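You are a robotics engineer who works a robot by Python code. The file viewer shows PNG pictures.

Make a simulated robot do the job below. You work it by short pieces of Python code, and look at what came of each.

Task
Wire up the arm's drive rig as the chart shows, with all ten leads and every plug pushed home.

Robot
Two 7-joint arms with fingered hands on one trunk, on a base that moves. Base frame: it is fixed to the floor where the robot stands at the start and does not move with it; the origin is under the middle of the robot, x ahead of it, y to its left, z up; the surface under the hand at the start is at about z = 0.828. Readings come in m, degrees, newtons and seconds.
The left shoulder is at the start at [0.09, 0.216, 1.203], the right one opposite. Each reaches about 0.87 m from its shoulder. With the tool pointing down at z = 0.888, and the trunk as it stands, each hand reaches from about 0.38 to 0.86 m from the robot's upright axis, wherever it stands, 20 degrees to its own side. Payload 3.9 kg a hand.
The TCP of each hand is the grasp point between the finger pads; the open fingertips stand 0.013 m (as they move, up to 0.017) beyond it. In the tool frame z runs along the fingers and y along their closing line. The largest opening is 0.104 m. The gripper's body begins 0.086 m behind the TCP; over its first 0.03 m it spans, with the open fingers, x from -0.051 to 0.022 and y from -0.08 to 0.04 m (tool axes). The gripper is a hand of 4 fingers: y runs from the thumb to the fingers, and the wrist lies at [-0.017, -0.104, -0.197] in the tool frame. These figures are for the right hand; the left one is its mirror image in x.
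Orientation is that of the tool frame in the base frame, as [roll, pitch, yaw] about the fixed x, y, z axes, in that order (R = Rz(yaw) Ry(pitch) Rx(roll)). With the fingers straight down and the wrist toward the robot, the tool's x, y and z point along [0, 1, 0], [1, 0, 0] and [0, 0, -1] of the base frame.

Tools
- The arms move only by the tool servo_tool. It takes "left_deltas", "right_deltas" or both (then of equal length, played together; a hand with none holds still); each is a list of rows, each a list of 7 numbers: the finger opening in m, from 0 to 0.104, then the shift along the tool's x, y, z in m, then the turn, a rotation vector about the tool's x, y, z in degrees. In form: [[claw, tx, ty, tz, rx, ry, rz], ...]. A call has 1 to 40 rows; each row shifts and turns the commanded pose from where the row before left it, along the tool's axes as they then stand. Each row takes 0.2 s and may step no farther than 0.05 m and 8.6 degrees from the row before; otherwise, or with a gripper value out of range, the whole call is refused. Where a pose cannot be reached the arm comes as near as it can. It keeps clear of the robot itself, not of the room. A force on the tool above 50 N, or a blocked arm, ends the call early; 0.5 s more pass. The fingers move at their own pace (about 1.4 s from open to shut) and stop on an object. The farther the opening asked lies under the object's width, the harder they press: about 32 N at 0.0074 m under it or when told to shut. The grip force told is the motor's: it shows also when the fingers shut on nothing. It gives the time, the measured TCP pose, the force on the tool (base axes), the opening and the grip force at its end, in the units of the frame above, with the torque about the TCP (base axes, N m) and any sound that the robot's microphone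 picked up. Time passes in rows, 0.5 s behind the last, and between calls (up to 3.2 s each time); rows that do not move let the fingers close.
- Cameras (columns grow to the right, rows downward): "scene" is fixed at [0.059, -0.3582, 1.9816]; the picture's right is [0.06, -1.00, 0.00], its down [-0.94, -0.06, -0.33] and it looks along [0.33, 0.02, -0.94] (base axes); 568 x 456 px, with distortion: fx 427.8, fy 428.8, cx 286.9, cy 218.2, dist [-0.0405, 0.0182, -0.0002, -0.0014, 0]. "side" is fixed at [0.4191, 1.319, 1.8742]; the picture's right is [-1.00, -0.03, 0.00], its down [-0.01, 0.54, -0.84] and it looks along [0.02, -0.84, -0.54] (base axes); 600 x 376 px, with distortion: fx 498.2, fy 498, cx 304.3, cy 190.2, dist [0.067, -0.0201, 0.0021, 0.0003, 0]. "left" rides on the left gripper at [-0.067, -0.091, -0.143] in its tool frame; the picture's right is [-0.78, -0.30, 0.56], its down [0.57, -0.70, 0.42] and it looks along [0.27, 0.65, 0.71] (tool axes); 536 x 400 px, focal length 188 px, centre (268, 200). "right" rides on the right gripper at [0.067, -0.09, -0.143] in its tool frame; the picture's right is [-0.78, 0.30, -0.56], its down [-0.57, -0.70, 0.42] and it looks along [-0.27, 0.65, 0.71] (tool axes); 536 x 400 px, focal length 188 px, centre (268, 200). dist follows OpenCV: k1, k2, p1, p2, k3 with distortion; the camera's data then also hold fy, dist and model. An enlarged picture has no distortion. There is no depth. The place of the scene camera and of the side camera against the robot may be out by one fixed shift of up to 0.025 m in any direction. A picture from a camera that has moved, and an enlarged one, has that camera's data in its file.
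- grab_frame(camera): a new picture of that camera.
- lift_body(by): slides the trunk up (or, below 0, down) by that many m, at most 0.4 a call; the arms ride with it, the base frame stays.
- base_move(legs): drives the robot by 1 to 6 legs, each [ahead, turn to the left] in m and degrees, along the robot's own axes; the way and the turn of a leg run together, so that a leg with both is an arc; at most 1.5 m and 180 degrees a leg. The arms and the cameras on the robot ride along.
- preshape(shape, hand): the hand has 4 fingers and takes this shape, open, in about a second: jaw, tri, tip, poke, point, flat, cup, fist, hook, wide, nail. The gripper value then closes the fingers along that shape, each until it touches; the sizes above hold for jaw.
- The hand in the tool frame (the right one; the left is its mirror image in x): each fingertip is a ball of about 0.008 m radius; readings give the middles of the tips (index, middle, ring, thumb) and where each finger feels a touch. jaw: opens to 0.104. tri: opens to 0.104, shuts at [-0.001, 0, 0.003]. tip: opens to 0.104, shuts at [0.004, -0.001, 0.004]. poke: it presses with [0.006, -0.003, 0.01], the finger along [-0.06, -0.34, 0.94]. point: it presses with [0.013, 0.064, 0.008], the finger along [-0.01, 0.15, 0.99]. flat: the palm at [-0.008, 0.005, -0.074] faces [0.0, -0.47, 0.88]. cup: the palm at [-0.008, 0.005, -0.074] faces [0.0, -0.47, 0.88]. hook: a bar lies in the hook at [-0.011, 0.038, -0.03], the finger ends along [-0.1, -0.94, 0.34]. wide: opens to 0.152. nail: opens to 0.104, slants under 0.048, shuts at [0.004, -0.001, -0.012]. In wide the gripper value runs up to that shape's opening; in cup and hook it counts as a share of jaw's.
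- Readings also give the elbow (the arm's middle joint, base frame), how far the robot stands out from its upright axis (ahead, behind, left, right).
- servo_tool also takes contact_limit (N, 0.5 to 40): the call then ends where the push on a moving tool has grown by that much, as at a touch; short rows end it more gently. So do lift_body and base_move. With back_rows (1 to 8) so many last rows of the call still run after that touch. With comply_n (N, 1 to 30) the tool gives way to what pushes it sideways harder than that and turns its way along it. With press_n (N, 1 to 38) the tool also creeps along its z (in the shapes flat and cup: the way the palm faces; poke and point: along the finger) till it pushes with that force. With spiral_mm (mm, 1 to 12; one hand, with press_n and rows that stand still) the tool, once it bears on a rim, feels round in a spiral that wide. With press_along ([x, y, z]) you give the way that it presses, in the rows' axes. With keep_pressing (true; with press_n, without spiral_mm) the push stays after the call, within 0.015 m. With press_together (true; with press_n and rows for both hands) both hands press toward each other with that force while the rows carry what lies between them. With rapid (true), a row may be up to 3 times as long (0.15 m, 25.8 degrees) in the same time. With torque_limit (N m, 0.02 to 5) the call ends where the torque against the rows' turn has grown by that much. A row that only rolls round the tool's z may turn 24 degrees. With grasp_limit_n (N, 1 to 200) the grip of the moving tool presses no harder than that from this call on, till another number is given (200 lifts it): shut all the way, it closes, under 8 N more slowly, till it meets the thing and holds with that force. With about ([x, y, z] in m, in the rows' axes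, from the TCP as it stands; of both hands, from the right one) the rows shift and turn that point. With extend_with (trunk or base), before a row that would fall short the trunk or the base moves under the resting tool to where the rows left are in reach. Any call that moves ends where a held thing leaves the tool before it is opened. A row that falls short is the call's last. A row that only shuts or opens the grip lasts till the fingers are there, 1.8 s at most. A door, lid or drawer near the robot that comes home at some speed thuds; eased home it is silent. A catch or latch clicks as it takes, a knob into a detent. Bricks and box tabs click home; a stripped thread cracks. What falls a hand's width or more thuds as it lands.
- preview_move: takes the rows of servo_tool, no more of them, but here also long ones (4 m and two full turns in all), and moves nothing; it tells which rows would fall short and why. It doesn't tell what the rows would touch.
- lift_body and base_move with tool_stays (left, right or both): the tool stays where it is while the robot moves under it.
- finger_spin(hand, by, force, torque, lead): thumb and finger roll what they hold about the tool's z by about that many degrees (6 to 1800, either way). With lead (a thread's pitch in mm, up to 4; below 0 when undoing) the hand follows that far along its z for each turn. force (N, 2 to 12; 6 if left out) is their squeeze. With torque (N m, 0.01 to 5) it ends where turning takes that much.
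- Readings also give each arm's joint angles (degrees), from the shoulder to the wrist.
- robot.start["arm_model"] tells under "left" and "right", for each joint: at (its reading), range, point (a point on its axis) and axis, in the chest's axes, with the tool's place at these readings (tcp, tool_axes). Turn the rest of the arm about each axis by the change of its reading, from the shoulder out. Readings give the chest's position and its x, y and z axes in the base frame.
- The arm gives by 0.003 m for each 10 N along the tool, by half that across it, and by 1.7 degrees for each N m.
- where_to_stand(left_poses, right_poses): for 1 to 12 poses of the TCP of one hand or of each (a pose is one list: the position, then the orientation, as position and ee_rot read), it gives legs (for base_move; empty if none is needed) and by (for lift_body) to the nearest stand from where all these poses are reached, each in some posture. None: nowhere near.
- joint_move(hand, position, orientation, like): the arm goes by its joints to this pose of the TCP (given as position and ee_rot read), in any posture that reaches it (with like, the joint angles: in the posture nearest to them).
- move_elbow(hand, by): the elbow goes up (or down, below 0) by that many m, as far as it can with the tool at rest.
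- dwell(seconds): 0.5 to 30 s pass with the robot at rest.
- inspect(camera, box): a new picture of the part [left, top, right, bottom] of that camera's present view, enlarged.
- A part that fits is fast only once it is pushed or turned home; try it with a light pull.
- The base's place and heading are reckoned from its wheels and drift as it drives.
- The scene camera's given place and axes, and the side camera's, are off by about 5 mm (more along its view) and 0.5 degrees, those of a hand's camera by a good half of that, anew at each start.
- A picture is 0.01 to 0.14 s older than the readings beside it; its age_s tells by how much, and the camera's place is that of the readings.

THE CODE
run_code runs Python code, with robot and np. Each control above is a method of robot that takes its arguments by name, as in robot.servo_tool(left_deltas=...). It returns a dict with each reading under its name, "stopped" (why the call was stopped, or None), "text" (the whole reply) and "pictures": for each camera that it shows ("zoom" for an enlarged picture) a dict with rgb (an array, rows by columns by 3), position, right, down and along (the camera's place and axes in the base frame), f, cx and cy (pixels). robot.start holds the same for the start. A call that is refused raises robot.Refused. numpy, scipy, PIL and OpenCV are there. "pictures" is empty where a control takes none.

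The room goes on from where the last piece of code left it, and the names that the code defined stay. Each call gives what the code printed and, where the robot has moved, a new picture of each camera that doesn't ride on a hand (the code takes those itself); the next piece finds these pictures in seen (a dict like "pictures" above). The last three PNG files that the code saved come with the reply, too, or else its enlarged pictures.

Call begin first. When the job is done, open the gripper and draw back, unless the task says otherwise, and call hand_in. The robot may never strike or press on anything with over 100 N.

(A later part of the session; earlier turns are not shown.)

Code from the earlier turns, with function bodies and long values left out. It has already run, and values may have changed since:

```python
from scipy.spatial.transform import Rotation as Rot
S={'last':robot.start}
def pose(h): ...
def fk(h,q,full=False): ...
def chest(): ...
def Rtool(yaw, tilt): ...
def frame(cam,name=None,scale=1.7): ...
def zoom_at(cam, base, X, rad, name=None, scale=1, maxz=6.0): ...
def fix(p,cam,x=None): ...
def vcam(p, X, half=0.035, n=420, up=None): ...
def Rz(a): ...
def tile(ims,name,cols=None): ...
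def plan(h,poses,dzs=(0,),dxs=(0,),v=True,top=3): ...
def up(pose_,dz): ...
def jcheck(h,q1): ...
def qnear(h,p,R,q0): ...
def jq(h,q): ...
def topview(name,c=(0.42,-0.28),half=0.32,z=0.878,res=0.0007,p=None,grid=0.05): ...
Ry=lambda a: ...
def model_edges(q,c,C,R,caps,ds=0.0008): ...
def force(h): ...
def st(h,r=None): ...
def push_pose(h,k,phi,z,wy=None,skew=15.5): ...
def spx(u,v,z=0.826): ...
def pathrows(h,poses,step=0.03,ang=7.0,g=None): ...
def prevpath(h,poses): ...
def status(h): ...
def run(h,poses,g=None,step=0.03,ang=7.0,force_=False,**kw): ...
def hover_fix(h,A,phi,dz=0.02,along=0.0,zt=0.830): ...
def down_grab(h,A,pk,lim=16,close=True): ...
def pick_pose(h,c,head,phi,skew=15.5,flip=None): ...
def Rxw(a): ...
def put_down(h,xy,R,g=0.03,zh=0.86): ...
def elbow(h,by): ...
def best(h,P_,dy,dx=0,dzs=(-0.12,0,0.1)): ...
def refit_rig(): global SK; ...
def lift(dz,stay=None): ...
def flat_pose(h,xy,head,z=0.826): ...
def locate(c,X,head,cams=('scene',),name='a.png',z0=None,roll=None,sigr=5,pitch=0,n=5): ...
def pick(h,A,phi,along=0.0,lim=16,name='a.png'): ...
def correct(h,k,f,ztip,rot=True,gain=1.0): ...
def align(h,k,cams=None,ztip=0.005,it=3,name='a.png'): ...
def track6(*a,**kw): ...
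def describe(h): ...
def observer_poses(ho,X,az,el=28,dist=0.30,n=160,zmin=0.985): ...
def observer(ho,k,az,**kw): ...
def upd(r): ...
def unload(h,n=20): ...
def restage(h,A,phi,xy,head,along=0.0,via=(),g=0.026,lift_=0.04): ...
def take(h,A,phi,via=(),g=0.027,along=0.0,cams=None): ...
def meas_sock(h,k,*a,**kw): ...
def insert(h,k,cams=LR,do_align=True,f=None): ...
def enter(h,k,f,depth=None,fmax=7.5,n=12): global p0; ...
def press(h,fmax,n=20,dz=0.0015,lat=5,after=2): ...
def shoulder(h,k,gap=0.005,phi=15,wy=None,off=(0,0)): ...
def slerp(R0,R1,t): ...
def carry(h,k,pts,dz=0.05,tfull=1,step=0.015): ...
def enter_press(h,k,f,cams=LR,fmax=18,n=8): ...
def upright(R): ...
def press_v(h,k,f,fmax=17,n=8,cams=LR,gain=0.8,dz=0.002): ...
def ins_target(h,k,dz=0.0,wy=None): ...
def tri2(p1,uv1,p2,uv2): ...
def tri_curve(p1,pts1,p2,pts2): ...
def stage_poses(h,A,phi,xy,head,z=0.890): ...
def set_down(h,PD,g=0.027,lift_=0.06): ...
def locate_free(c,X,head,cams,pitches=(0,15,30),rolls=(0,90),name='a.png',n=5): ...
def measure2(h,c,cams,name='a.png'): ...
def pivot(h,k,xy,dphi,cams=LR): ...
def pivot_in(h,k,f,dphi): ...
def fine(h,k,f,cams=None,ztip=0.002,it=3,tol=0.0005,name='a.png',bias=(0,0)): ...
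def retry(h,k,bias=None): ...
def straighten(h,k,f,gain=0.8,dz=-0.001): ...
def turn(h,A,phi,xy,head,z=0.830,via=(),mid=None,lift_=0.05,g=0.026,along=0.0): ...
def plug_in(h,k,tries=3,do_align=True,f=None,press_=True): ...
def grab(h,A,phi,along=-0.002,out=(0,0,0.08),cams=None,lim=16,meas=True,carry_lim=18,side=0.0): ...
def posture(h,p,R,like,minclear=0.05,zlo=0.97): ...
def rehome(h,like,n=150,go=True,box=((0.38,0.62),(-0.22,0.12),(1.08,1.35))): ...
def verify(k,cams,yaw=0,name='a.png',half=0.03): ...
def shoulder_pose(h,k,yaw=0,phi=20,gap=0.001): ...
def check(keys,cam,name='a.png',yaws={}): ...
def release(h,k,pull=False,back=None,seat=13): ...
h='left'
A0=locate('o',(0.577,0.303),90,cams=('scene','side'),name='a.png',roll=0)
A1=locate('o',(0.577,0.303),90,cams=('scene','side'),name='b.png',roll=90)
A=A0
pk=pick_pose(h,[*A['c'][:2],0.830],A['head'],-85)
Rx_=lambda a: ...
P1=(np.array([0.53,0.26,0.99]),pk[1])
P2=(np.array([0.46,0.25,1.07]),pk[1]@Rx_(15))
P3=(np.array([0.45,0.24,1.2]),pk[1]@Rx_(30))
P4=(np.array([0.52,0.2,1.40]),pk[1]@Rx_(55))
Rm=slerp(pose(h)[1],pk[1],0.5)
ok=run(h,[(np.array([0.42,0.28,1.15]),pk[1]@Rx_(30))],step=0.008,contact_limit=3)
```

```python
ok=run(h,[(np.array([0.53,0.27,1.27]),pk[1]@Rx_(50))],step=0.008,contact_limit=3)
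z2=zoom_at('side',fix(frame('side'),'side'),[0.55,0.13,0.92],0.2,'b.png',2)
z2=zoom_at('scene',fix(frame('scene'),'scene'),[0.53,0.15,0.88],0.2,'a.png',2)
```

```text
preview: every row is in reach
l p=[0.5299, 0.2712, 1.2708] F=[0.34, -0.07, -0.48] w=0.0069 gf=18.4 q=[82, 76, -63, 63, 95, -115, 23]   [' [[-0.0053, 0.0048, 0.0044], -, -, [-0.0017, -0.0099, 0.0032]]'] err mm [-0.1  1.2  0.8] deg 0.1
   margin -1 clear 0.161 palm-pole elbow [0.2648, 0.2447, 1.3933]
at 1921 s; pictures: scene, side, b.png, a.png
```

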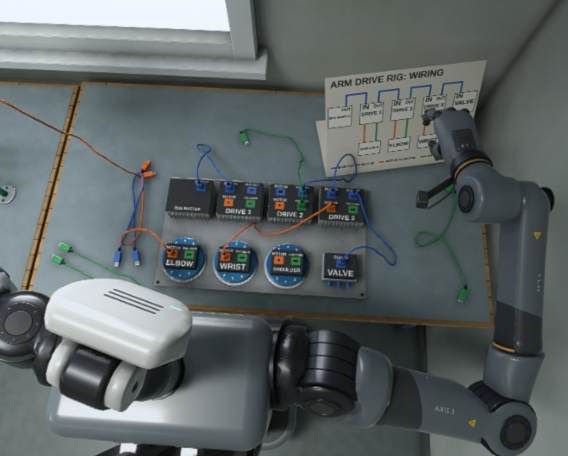

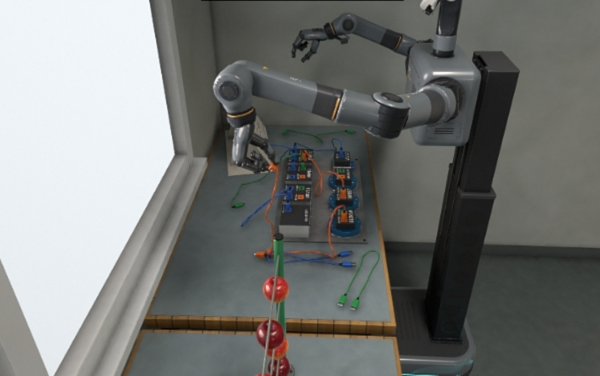

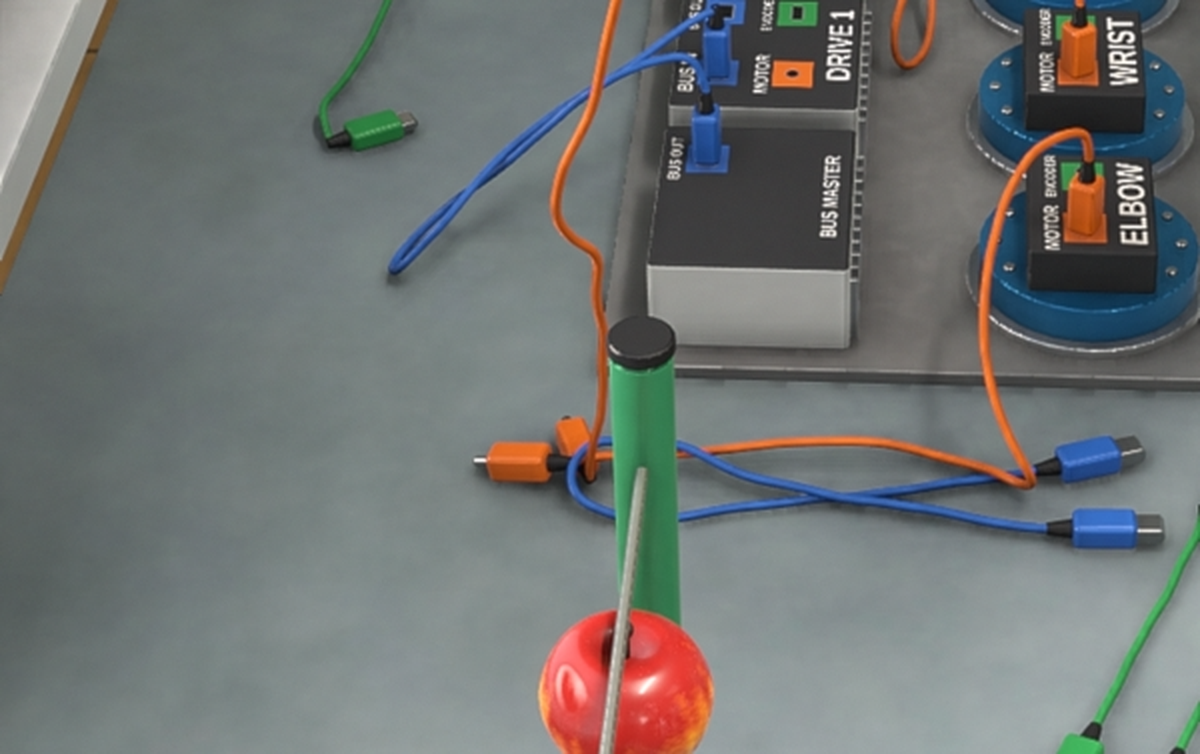

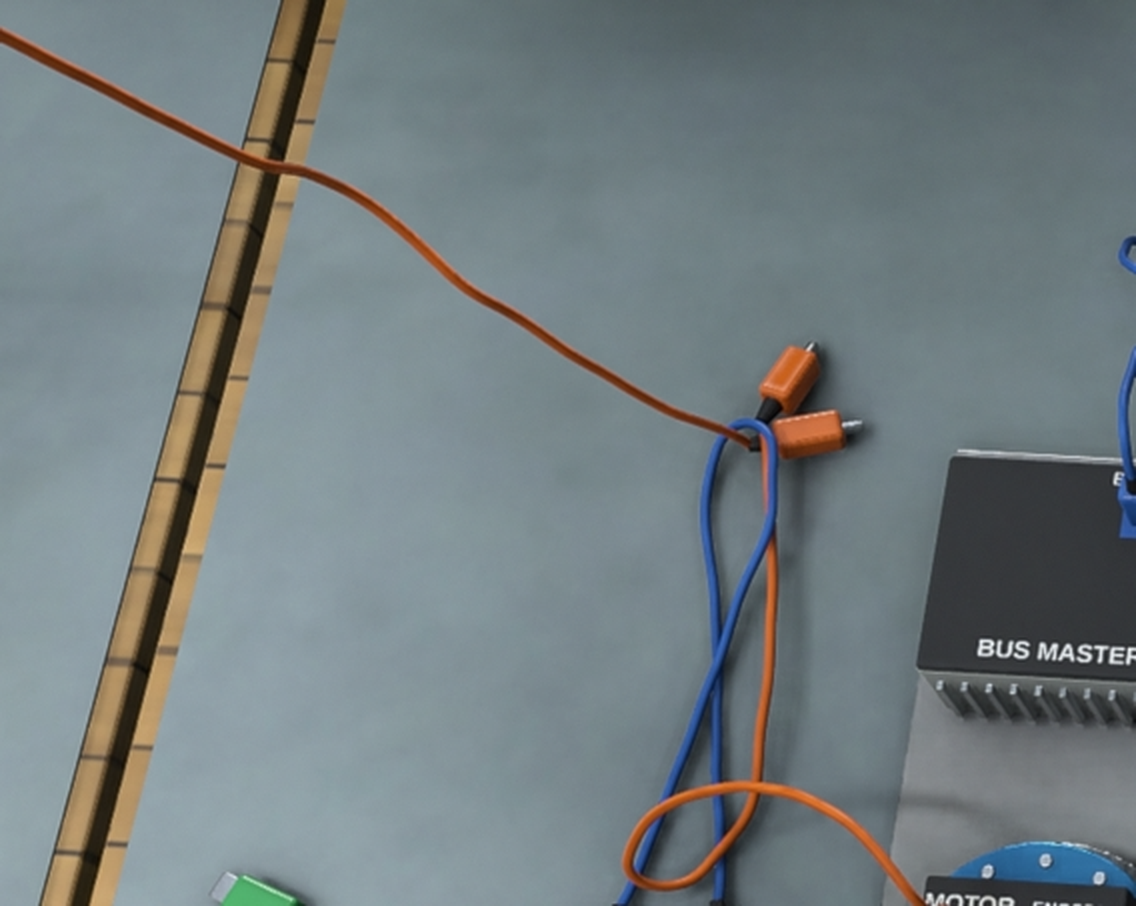

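```python
ok=run(h,[(np.array([0.53,0.27,1.28]),pk[1]@Rx_(10)),(np.array([0.55,0.25,1.35]),pk[1]@Rx_(-30))],step=0.006,ang=5,contact_limit=3)
z2=zoom_at('side',fix(frame('side'),'side'),[0.55,0.13,0.92],0.2,'b.png',2)
z2=zoom_at('scene',fix(frame('scene'),'scene'),[0.53,0.15,0.88],0.2,'a.png',2)
```

```text
preview: every row is in reach
l p=[0.5527, 0.2518, 1.3485] F=[-0.1, -0.12, -0.41] w=0.0062 gf=18.3 q=[70, 128, -70, 131, 44, -36, 73]   [' [[-0.0061, 0.0044, 0.004], -, -, [-0.0022, -0.0097, 0.0027]]'] err mm [ 2.7  1.8 -1.5] deg 0.2
   margin 13 clear 0.260 palm-pole elbow [0.0224, 0.2811, 1.446]
at 1931 s; pictures: scene, side, b.png, a.png
```

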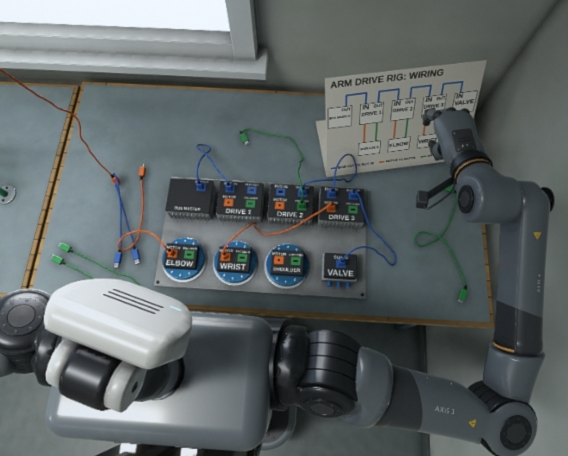

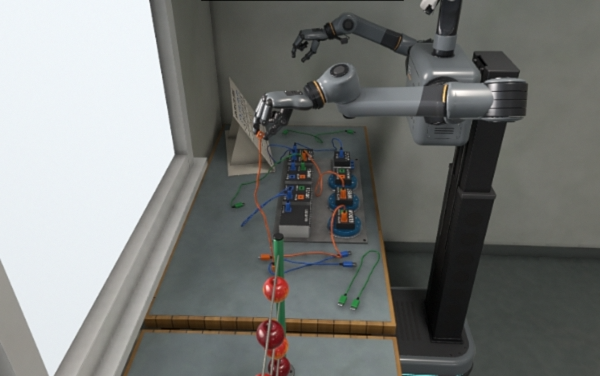

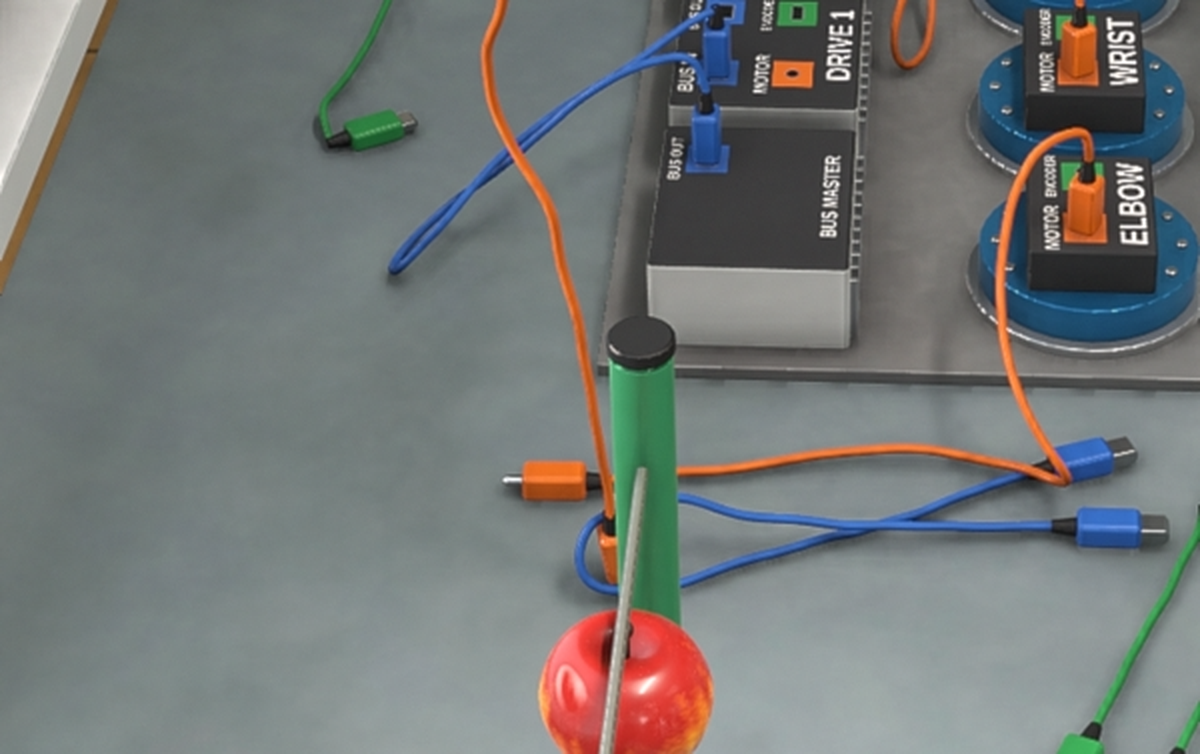

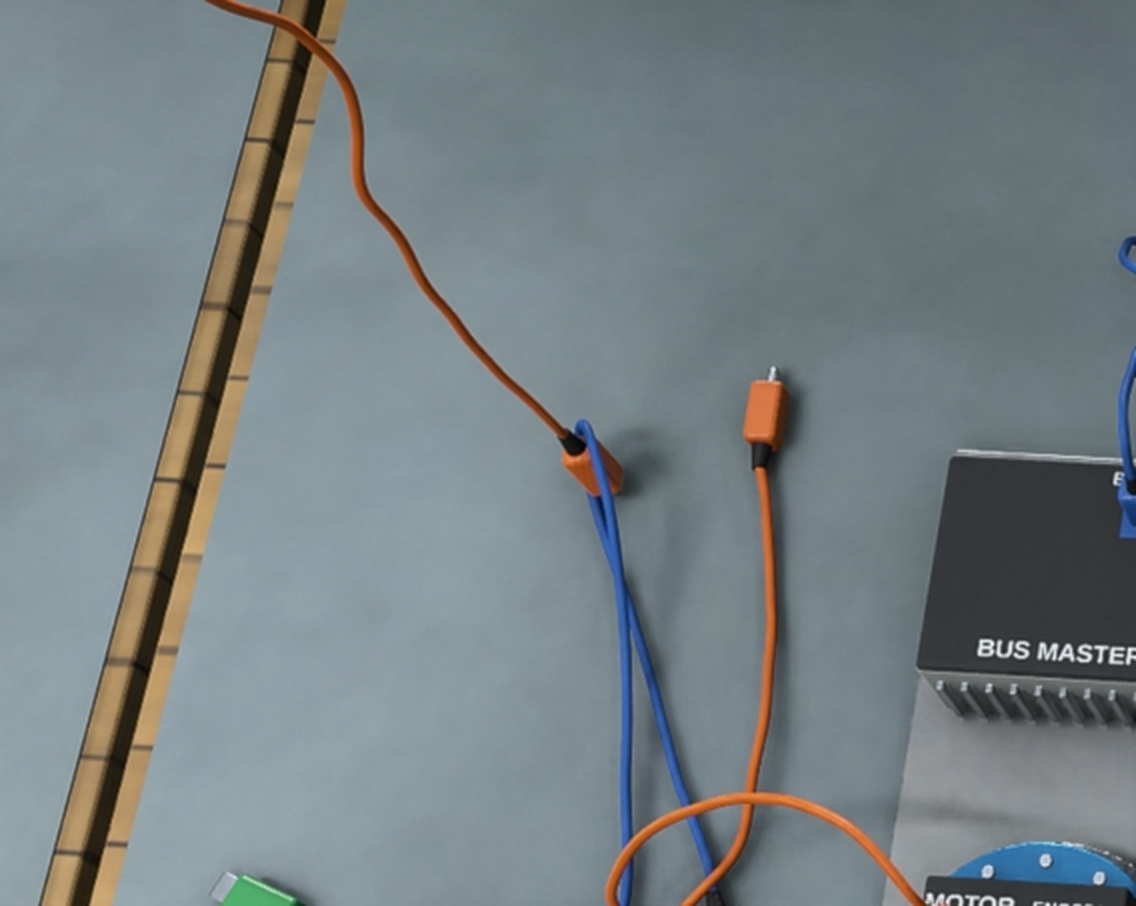

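```python
lift(0.08); upd(robot.dwell(seconds=1.5))
z2=zoom_at('side',fix(frame('side'),'side'),[0.55,0.13,0.92],0.2,'b.png',2)
z2=zoom_at('scene',fix(frame('scene'),'scene'),[0.50,0.15,0.88],0.22,'a.png',2)
```

```text
chest z 1.3943 L [0.5529, 0.2512, 1.4267] R [0.4985, -0.6203, 1.3291] None
at 1940 s; pictures: scene, side, b.png, a.png
```

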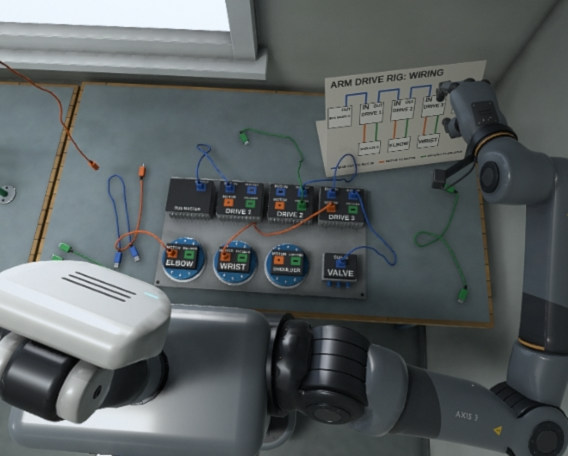

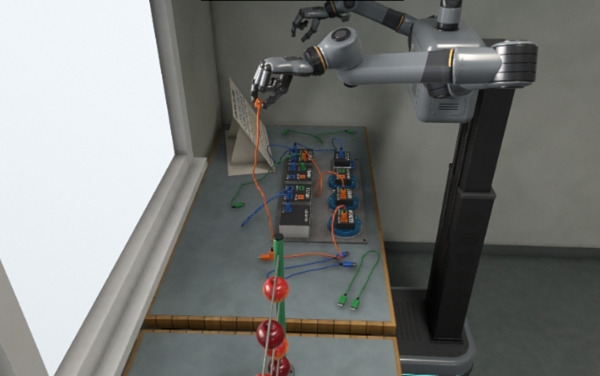

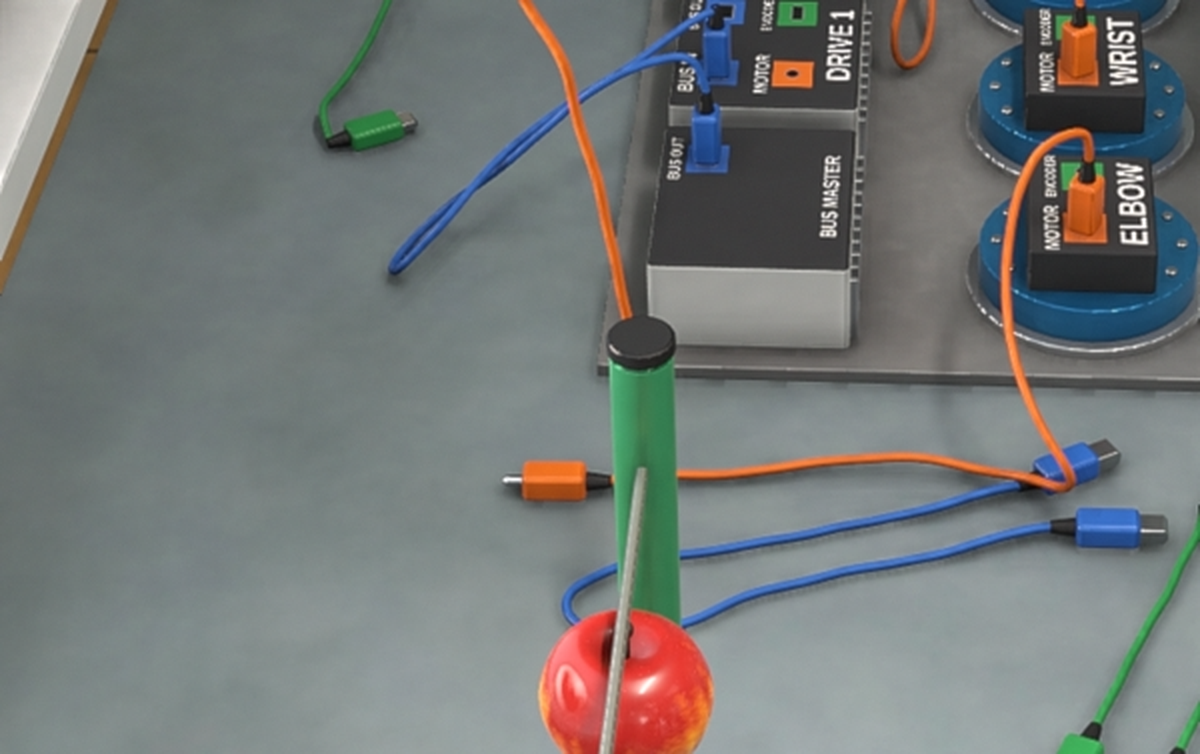

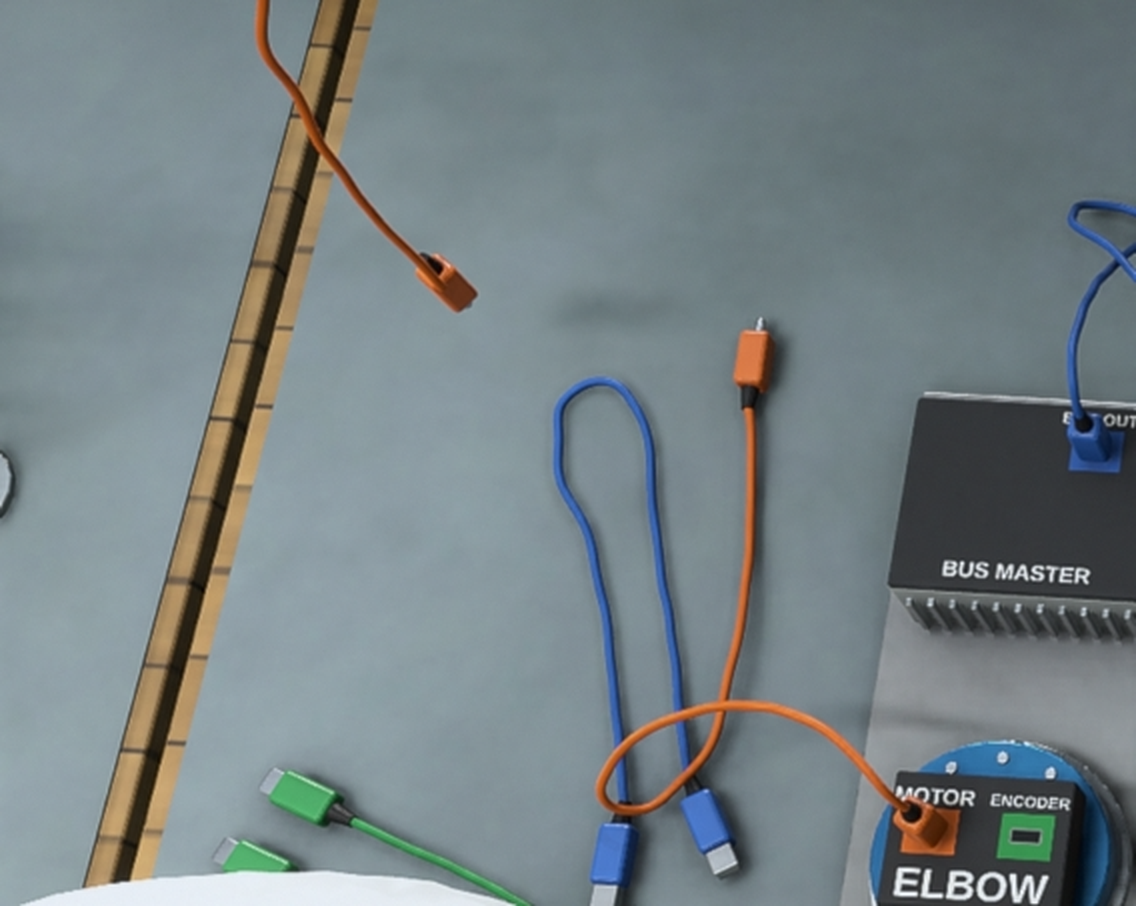

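```python
elbow(h,-0.25); elbow(h,-0.1)
R0=pk[1]
def Ryaw(a,t): return Rz(np.radians(a))@R0@Rx_(t)
_,PD=stage_poses(h,A,-85,(0.68,0.28),-10,0.830)
LAY=[(np.array([0.73,0.17,1.42]),Ryaw(-10,-45)),(np.array([0.72,0.18,1.35]),Ryaw(-15,-40)),(np.array([0.65,0.22,1.27]),Ryaw(-20,-30)),(np.array([0.56,0.25,1.17]),Ryaw(-30,-20)),(np.array([0.53,0.29,1.10]),Ryaw(-50,-10)),(np.array([0.59,0.30,0.98]),Ryaw(-80,0)),up(PD,0.03),PD]
prevpath(h,LAY); c_=plan(h,LAY,dzs=(0,-0.1,-0.15),top=6)
```

```text
elbow [0.0565, 0.3037, 1.3947] [159, 135, -146, 129, 39, -58, 48] None
elbow [0.0565, 0.3037, 1.3947] [159, 135, -146, 129, 39, -58, 48] None
preview: left hand would fall short: row 11, 12, 13, 14 (row 11: the arm is stretched; short by 0.006 m and 1.0 degrees; no clear posture reaches the last pose from here; it does with the base 0.2 m ahead and 0.0 to the left and the trunk moved by -0.15; with extend_with the robot looks for a place from whic
  dz 0 dx 0 margin -1 q0 [ 39  23  11 100   9 -58   4] q1 [  41   40  -25   33   91  -80 -109] clear 0.021 fore-pole body 0.150
  dz 0 dx 0 margin -1 q0 [ 82  93 -88 101   3 -29 100] q1 [  52   35 -144    5   72   86   39] clear 0.025 fore-pole body 0.260
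  dz 0 dx 0 margin -1 q0 [ 34  52  -8 101  16 -49  35] q1 [  41   41  -26   33   91  -80 -109] clear 0.021 fore-pole body 0.229
  dz 0 dx 0 margin -1 q0 [ 44  82 -38 102  14 -36  71] q1 [  60   43 -144   25   70   83   30] clear 0.025 fore-pole body 0.268
  dz 0 dx 0 margin -1 q0 [-52 134  36  89 -10 -22 134] q1 [  61   42 -144   25   68   82   30] clear 0.193 palm-wall body 0.227
  dz -0.1 dx 0 margin -1 q0 [ 50  71 -22  98  31 -50  43] q1 [  48   44  -26   31   91  -86 -107] clear 0.021 fore-pole body 0.237
at 1947 s; pictures: scene, side
```

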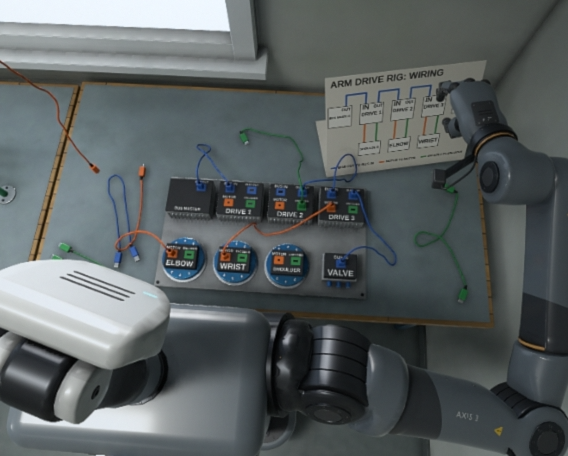

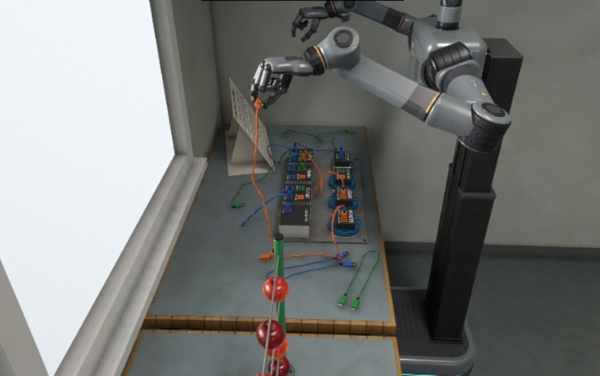

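```python
for xy,hd in [((0.70,0.27),35),((0.68,0.27),20),((0.66,0.26),10),((0.68,0.27),50)]:
    _,PD=stage_poses(h,A,-85,xy,hd,0.830); print(xy,hd)
    c_=plan(h,[up(PD,0.15),PD],dzs=(-0.1,-0.15),top=2)
def jdev(h,q):
    q0=np.array(S['last'][h+'_joint angles']); c,C=chest(); X=np.array([C@fk(h,q0*(1-t)+q*t)[0]+c for t in np.linspace(0,1,11)]); return X
p,R=pose(h)
for like in [(30,60,-20,125,45,-50,60),(60,80,-55,125,50,-40,70),(10,55,5,125,40,-58,48)]:
    q,e=qnear(h,p,R,like); print(np.round(q),e,jcheck(h,q)); print(np.round(jdev(h,q)[[2,4,5,6,8]],2).tolist())
```

```text
(0.7, 0.27) 35
  dz -0.1 dx 0 margin -1 q0 [ 54  54 -39  39 100 -60 -60] q1 [ 43  42 -28  35  91 -53 -68] clear 0.052 palm-sill body 0.224
  dz -0.1 dx 0 margin -1 q0 [ 71  29 120  35 132  75  75] q1 [ 57  35 144  13 107  57  72] clear 0.053 palm-sill body 0.209
(0.68, 0.27) 20
  dz -0.15 dx 0 margin -1 q0 [ 61  56 -40  34 105 -74 -74] q1 [ 57  41 -24  14  92 -69 -91] clear 0.074 palm-sill body 0.230
  dz -0.15 dx 0 margin -1 q0 [ 56  48  -9  34  77 -82 -74] q1 [ 57  40 -23  14  91 -69 -91] clear 0.074 palm-sill body 0.227
(0.66, 0.26) 10
  dz -0.1 dx 0 margin -1 q0 [ 61  47 -24  20  91 -82 -91] q1 [  52   39  -23   16   91  -72 -101] clear 0.079 fore-pole body 0.228
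  dz -0.1 dx 0 margin -1 q0 [ 70  39 139  20 108  85  60] q1 [ 59  36 144  16 101  74  53] clear 0.079 fore-pole body 0.225
(0.68, 0.27) 50
  dz -0.15 dx 0 margin 48 q0 [ 48  73 -48  71  95 -47 -24] q1 [ 43  56 -47  50  96 -39 -40] clear 0.071 palm-sill body 0.236
  dz -0.15 dx 0 margin 42 q0 [ 36  44   3  67  55 -73 -33] q1 [ 36  37  -1  47  58 -56 -46] clear 0.071 palm-sill body 0.193
[ -7.  81.  28. 126.  43. -65.  46.] 3.0832067077687276e-16 ((np.float64(0.22700990543914107), 'tcp-pole'), np.float64(0.22557259000716473), np.float64(1.426943801309495))
[[0.54, 0.29, 1.49], [0.57, 0.22, 1.51], [0.59, 0.18, 1.5], [0.6, 0.15, 1.48], [0.6, 0.14, 1.45]]
[ 58. 131. -60. 130.  44. -33.  77.] 1.8713659293661808e-16 ((np.float64(0.19688479725572977), 'tcp-pole'), np.float64(0.24102425026974805), np.float64(1.426943801309495))
[[0.54, 0.29, 1.43], [0.52, 0.31, 1.44], [0.52, 0.32, 1.45], [0.53, 0.31, 1.45], [0.54, 0.29, 1.45]]
[  0.  74.  25. 127.  41. -70.  41.] 3.011850646579874e-16 ((np.float64(0.22904750188473766), 'tcp-pole'), np.float64(0.22036103201936358), np.float64(1.426943801309495))
[[0.54, 0.28, 1.5], [0.58, 0.2, 1.52], [0.6, 0.16, 1.51], [0.6, 0.12, 1.49], [0.6, 0.13, 1.46]]
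at 1947 s; pictures: none, as the robot has not moved
```

```python
q,e=qnear(h,p,R,(10,55,5,125,40,-58,48)); jq(h,q); elbow(h,-0.12)
ok=run(h,[(np.array([0.73,0.14,1.42]),Ryaw(-10,-45))],step=0.015)
upd(robot.dwell(seconds=2))
z2=zoom_at('side',fix(frame('side'),'side'),[0.68,0.13,0.92],0.2,'b.png',2)
```

```text
Traceback (most recent call last):
  File "code237", line 1, in <module>
    q,e=qnear(h,p,R,(10,55,5,125,40,-58,48)); jq(h,q); elbow(h,-0.12)
                                              ~~^^^^^
  File "code38", line 3, in jq
    c,C=chest(); p,R=fk(h,np.array(q,float)); return jmove(h,C@p+c,C@R,q)
                                                     ~~~~~^^^^^^^^^^^^^^^
  File "code15", line 14, in jmove
    r=upd(robot.joint_move(hand=h,position=[float(a) for a in p],orientation=[float(a) for a in eul(R)],**kw)); print(brief(h,r),'elbow',r[h+'_elbow']); return r
          ~~~~~~~~~~~~~~~~^^^^^^^^^^^^^^^^^^^^^^^^^^^^^^^^^^^^^^^^^^^^^^^^^^^^^^^^^^^^^^^^^^^^^^^^^^^^^^^^^^^
Refused: it found no way there; nothing moved
at 1950 s; pictures: scene, side
```

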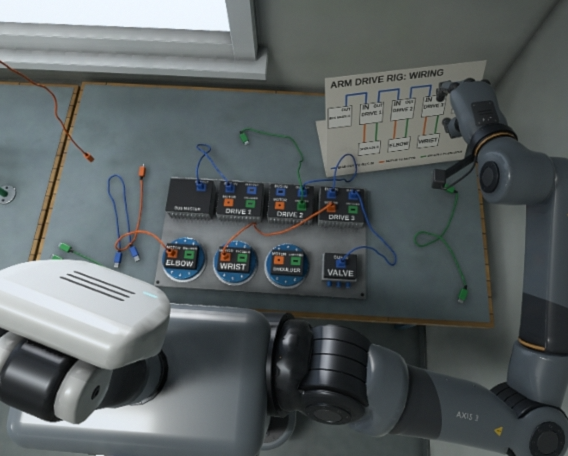

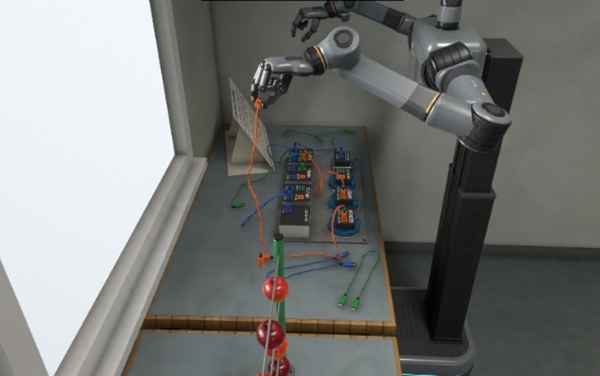

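```python
elbow(h,0.13)
ok=run(h,[(np.array([0.72,0.14,1.42]),Ryaw(-10,-40))],step=0.012)
p,R=pose(h); print(S['last'][h+'_joint angles'])
for like in [(60,80,-55,100,30,-40,70),(40,60,-20,100,20,-50,40)]:
    q,e=qnear(h,p,R,like); print(np.round(q),e,jcheck(h,q)); print(np.round(jdev(h,q)[[2,4,5,6,8]],2).tolist())
```

```text
elbow [0.0189, 0.2836, 1.5226] [75, 127, -74, 131, 44, -38, 71] None
preview: every row is in reach
l p=[0.7196, 0.1405, 1.4204] F=[0.17, -0.36, -0.16] w=0.0063 gf=18.0 q=[72, 91, -71, 106, 19, -37, 82]   [' [[-0.0061, 0.0041, 0.0045], -, -, [-0.0019, -0.0099, 0.0029]]'] err mm [-0.4  0.5  0.4] deg 0.2
   margin 37 clear 0.197 palm-wall elbow [0.1976, 0.2852, 1.4703]
[72.4, 91.0, -71.6, 106.6, 19.4, -37.8, 82.2]
[ 57.  86. -51. 106.  22. -42.  73.] 6.608527023280652e-16 ((np.float64(0.12953485437759132), 'tcp-wall'), np.float64(0.2726439815240548), np.float64(1.4199963317418496))
[[0.72, 0.14, 1.42], [0.72, 0.14, 1.42], [0.72, 0.14, 1.42], [0.72, 0.14, 1.42], [0.72, 0.14, 1.42]]
[ 38.  62. -17. 105.  21. -54.  44.] 5.200786104673712e-16 ((np.float64(0.12025635897462199), 'tcp-wall'), np.float64(0.25316977880905106), np.float64(1.4199963317418496))
[[0.73, 0.11, 1.43], [0.73, 0.09, 1.43], [0.73, 0.09, 1.43], [0.73, 0.09, 1.44], [0.73, 0.1, 1.43]]
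at 1960 s; pictures: scene, side
```

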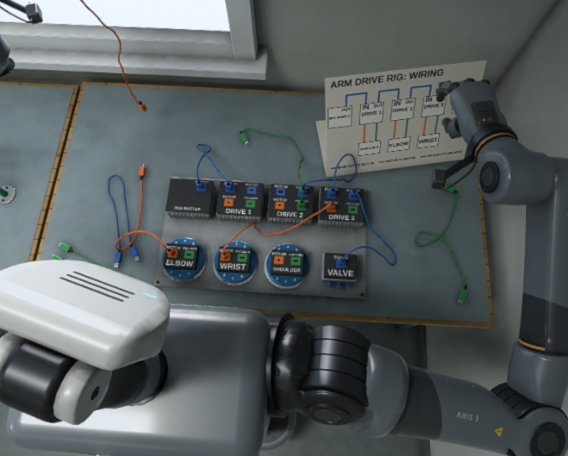

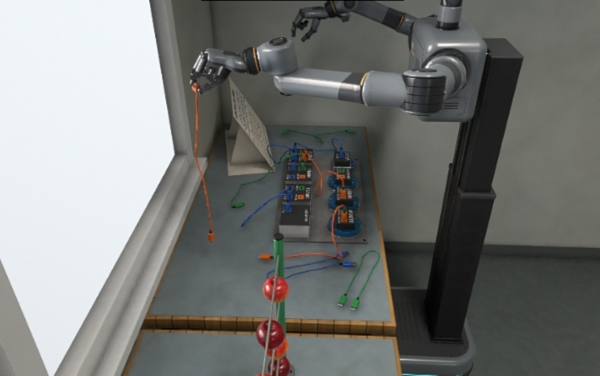

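```python
try: jq(h,q)
except robot.Refused as e_: print(e_); elbow(h,-0.12)
lift(-0.05); upd(robot.dwell(seconds=2))
ps=fix(frame('side'),'side'); pc=fix(frame('scene'),'scene')
tile([vcam(fix(zoom_at('side',ps,[0.72,0.10,0.86],0.1),'side'),[0.72,0.10,0.86],0.1,450)['rgb'],vcam(fix(zoom_at('scene',pc,[0.72,0.10,0.86],0.1),'scene'),[0.72,0.10,0.86],0.1,450)['rgb']],'a.png')
```

```text
l p=[0.7198, 0.1407, 1.4201] F=[0.5, 0.2, -0.7] w=0.0062 gf=18.2 q=[54, 85, -49, 106, 21, -41, 72]   [' [[-0.005, 0.0039, 0.0043], -, -, [-0.0007, -0.01, 0.0025]]'] elbow [0.2035, 0.288, 1.4304]
chest z 1.3477 L [0.7206, 0.1416, 1.3701] R [0.4991, -0.6208, 1.2788] None
at 1970 s; pictures: scene, side, a.png
```

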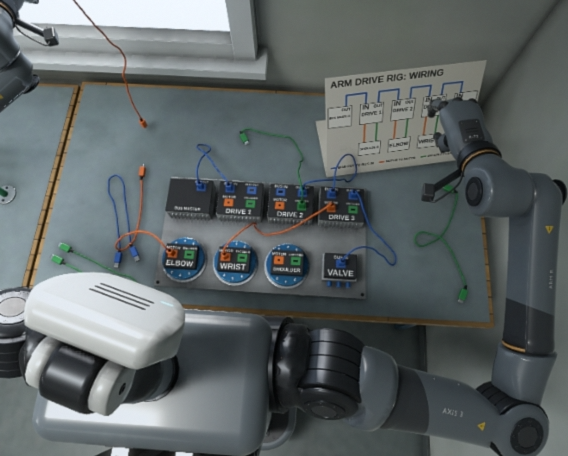

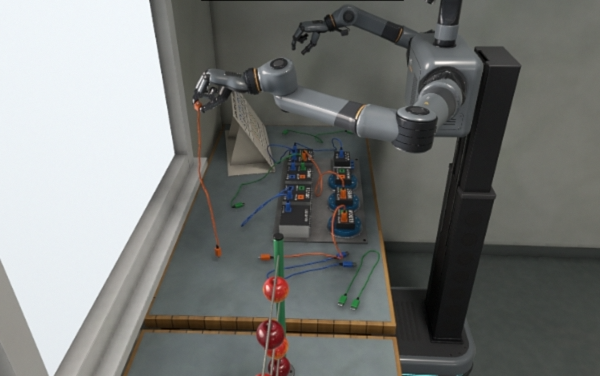

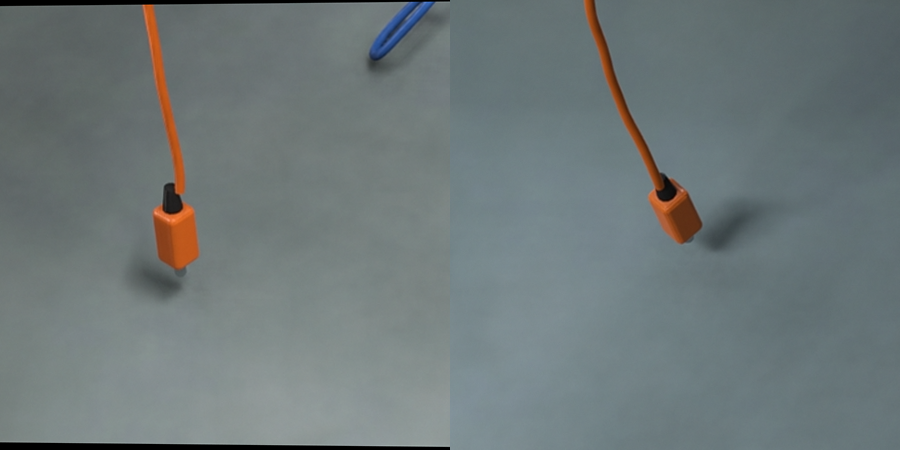

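```python
ok=run(h,[(np.array([0.73,0.10,1.395]),Ryaw(-10,-40)),(np.array([0.745,-0.03,1.39]),Ryaw(-10,-40))],step=0.01)
upd(robot.dwell(seconds=2))
ok=ok and run(h,[(np.array([0.745,-0.02,1.36]),Ryaw(-10,-40)),(np.array([0.745,0.03,1.325]),Ryaw(-10,-40)),(np.array([0.745,0.13,1.23]),Ryaw(-10,-35))],step=0.01)
if ok: lift(-0.07)
_,PD=stage_poses(h,A,-85,(0.67,0.28),80,0.830)
LAY=[(np.array([0.70,0.19,1.09]),Ryaw(-10,-25)),(np.array([0.66,0.22,1.0]),Ryaw(-10,-15)),(np.array([0.66,0.26,0.91]),Ryaw(-10,0)),up(PD,0.03)]
print(prevpath(h,LAY+[PD])); c_=plan(h,[pose(h)]+LAY+[PD],dzs=(0,),top=3); print(S['last'][h+'_joint angles'])
```

```text
preview: every row is in reach
l p=[0.7463, -0.029, 1.3891] F=[-0.25, -0.53, -0.39] w=0.0062 gf=17.9 q=[71, 60, -56, 100, 16, -64, 70]   [' [[-0.0063, 0.0036, 0.0036], -, -, [-0.0013, -0.0107, 0.0034]]'] err mm [ 1.3  1.  -0.9] deg 0.3
   margin 43 clear 0.170 palm-wall elbow [0.3099, 0.2072, 1.3563]
preview: every row is in reach
l p=[0.7444, 0.1301, 1.2287] F=[-0.54, 0.14, -0.36] w=0.0063 gf=18.2 q=[48, 74, -55, 97, 6, -39, 80]   [' [[-0.0059, 0.0039, 0.0041], -, -, [-0.0015, -0.0094, 0.003]]'] err mm [-0.6  0.1 -1.3] deg 0.2
   margin 46 clear 0.164 palm-wall elbow [0.2311, 0.2755, 1.3192]
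chest z 1.2781 L [0.7441, 0.1293, 1.1585] R [0.4975, -0.6209, 1.2104] None
preview: every row is in reach
True
  dz 0 dx 0 margin 45 q0 [ 29  30  -5  96   4 -52  23] q1 [ 26  36 -10  58  31 -44   4] clear 0.077 palm-table body 0.158
  dz 0 dx 0 margin 44 q0 [ 34  61 -32  97   9 -44  59] q1 [ 34  56 -51  62  48 -30  29] clear 0.077 palm-table body 0.233
  dz 0 dx 0 margin 44 q0 [ 58  79 -70  98   5 -37  90] q1 [ 50  64 -88  63  52 -17  52] clear 0.077 palm-table body 0.250
[48.2, 74.7, -55.8, 97.6, 7.0, -39.1, 80.6]
at 1989 s; pictures: scene, side
```

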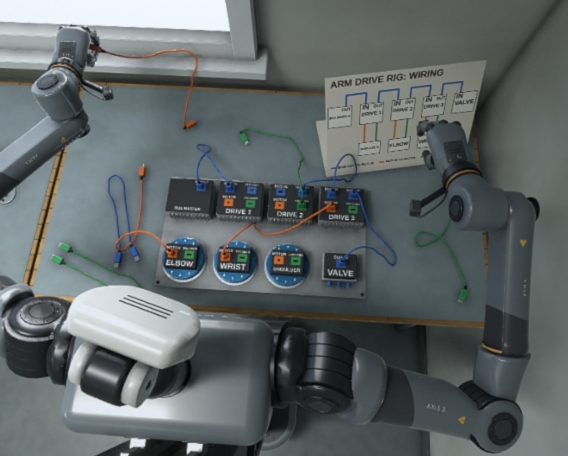

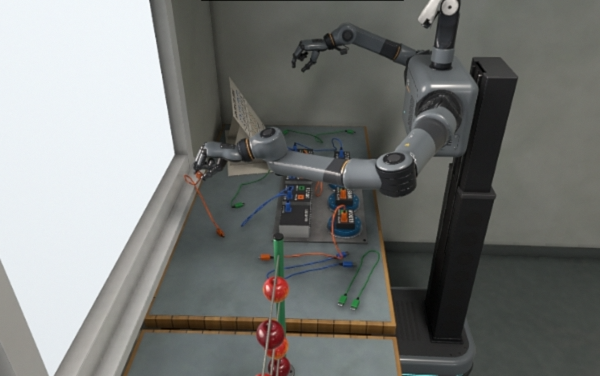

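```python
ok=run(h,LAY,step=0.012)
z2=zoom_at('side',fix(frame('side'),'side'),[0.70,0.12,0.86],0.2,'b.png',2)
z2=zoom_at('scene',fix(frame('scene'),'scene'),[0.70,0.12,0.85],0.22,'a.png',2)
```

```text
preview: every row is in reach
l p=[0.671, 0.2813, 0.8653] F=[-0.23, -0.01, -0.2] w=0.0063 gf=18.1 q=[47, 67, -78, 69, 53, -23, 46]   [' [[-0.0054, 0.0041, 0.0041], -, -, [-0.0021, -0.0097, 0.0034]]'] err mm [ 1.  -2.4  1.3] deg 0.3
   margin 67 clear 0.085 palm-sill elbow [0.2448, 0.2563, 1.2168]
at 1998 s; pictures: scene, side, b.png, a.png
```

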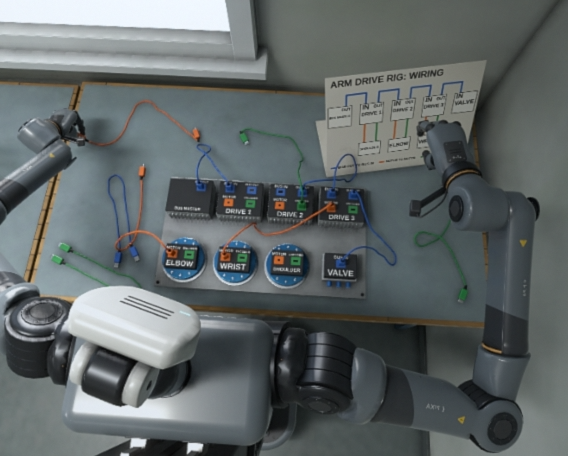

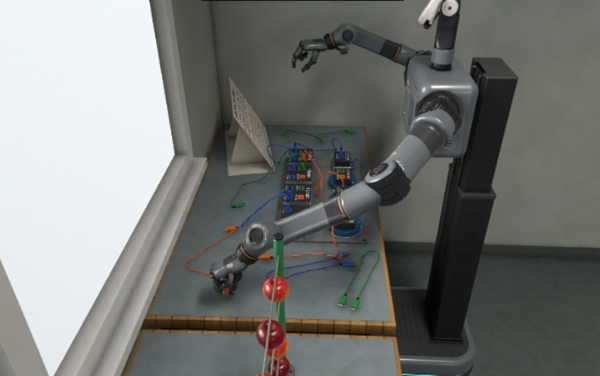

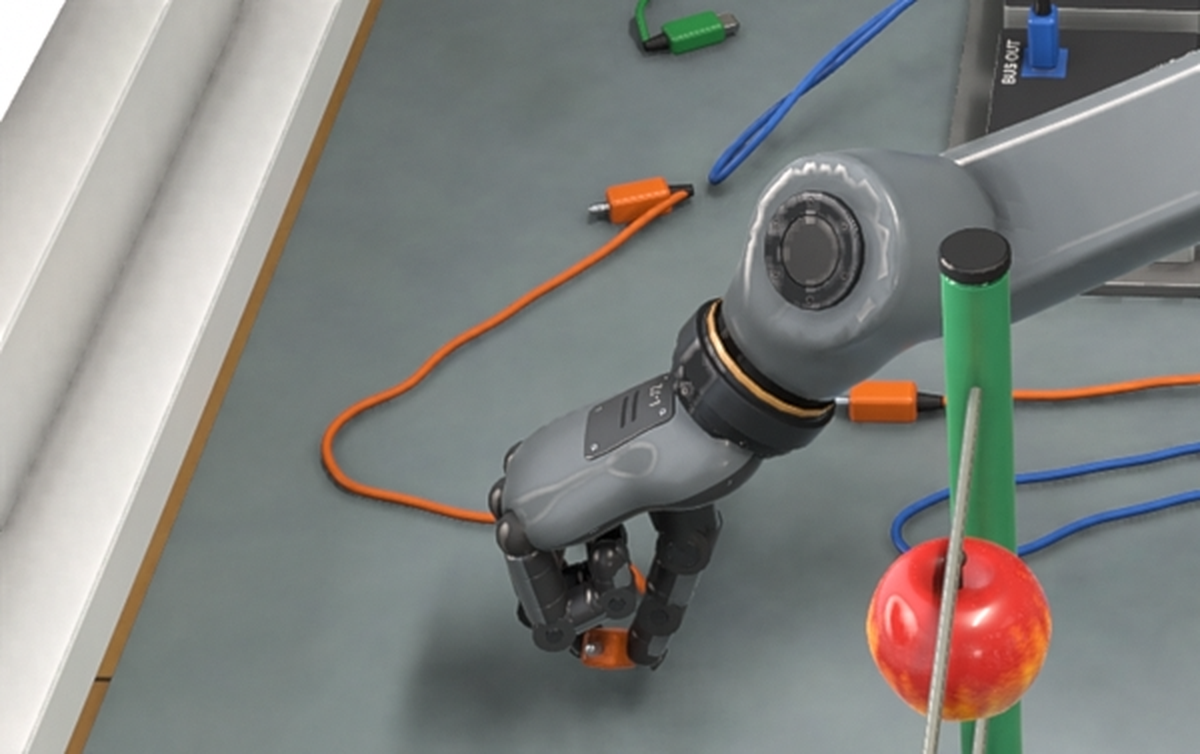

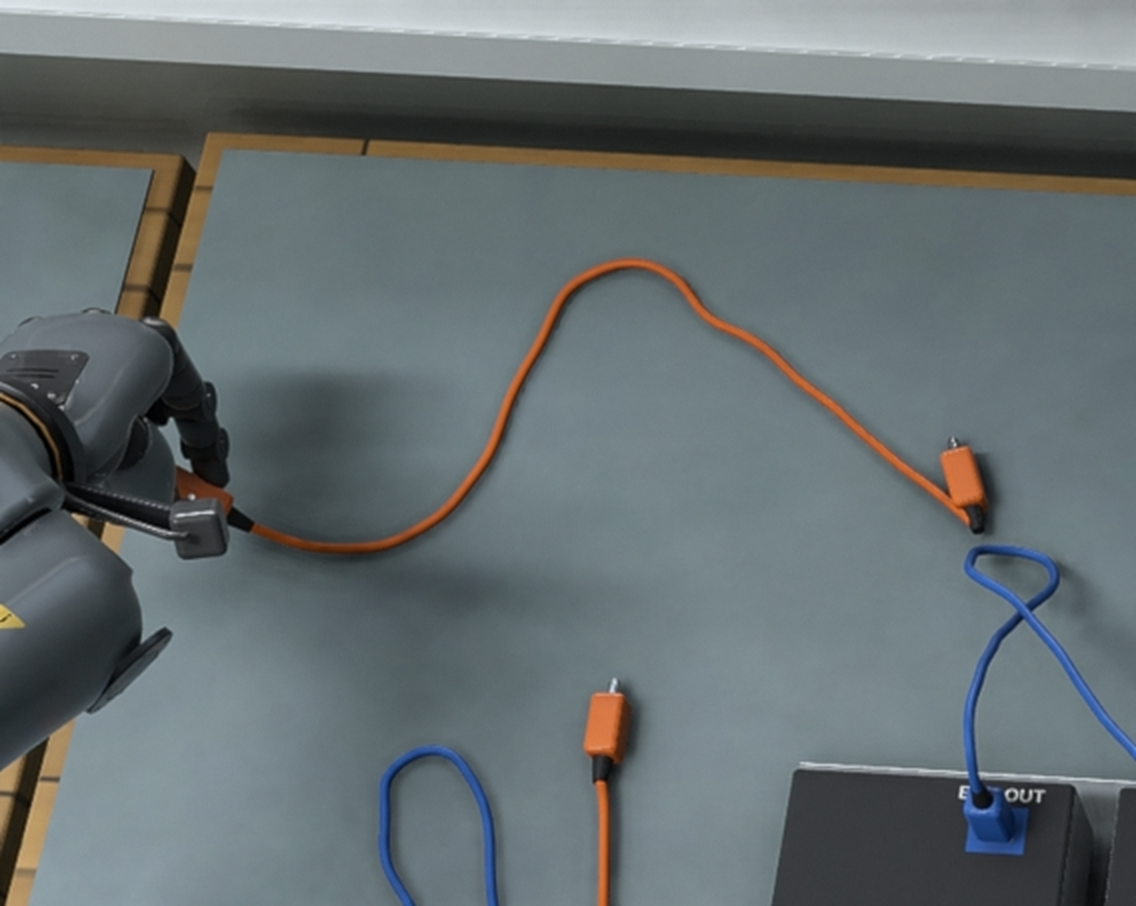

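```python
ok=set_down(h,PD); print(ok)
p,R=pose(h)
if ok: run(h,[(p+[-0.01,-0.02,0.06],R),(np.array([0.62,0.0,1.08]),Rtool(20,0)@Rx_(-20))])
b_=fix(frame('scene'),'scene'); z_=fix(zoom_at('scene',b_,[0.52,0.10,0.82],0.27),'scene')
topview('a.png',(0.52,0.08),0.30,0.822,0.0006,p=z_)
z2=zoom_at('side',fix(frame('side'),'side'),[0.40,0.10,0.85],0.14,'b.png',2)
```

```text
l p=[0.6695, 0.2866, 0.8439] F=[0.0, 0.2, 1.4] w=0.0063 gf=18.2 q=[46, 64, -78, 65, 54, -21, 44] STOP stopped in row 5 (left hand): the force on the tool changed by as much as was asked; the c  [' [[-0.0062, 0.0046, 0.004], -, -, [-0.002, -0.0099, 0.0032]]'] err mm [-0.5  2.9 21.9] deg 0.3
True
preview: every row is in reach
l p=[0.622, 0.0015, 1.0808] F=[-0.41, 0.51, 0.23] w=0.0267 gf=0.1 q=[56, 67, -68, 121, 18, -81, 96]    err mm [2.  1.5 0.8] deg 0.3
   margin 23 clear 0.205 palm-sill elbow [0.2637, 0.2471, 1.2479]
at 2010 s; pictures: scene, side, a.png, b.png
```

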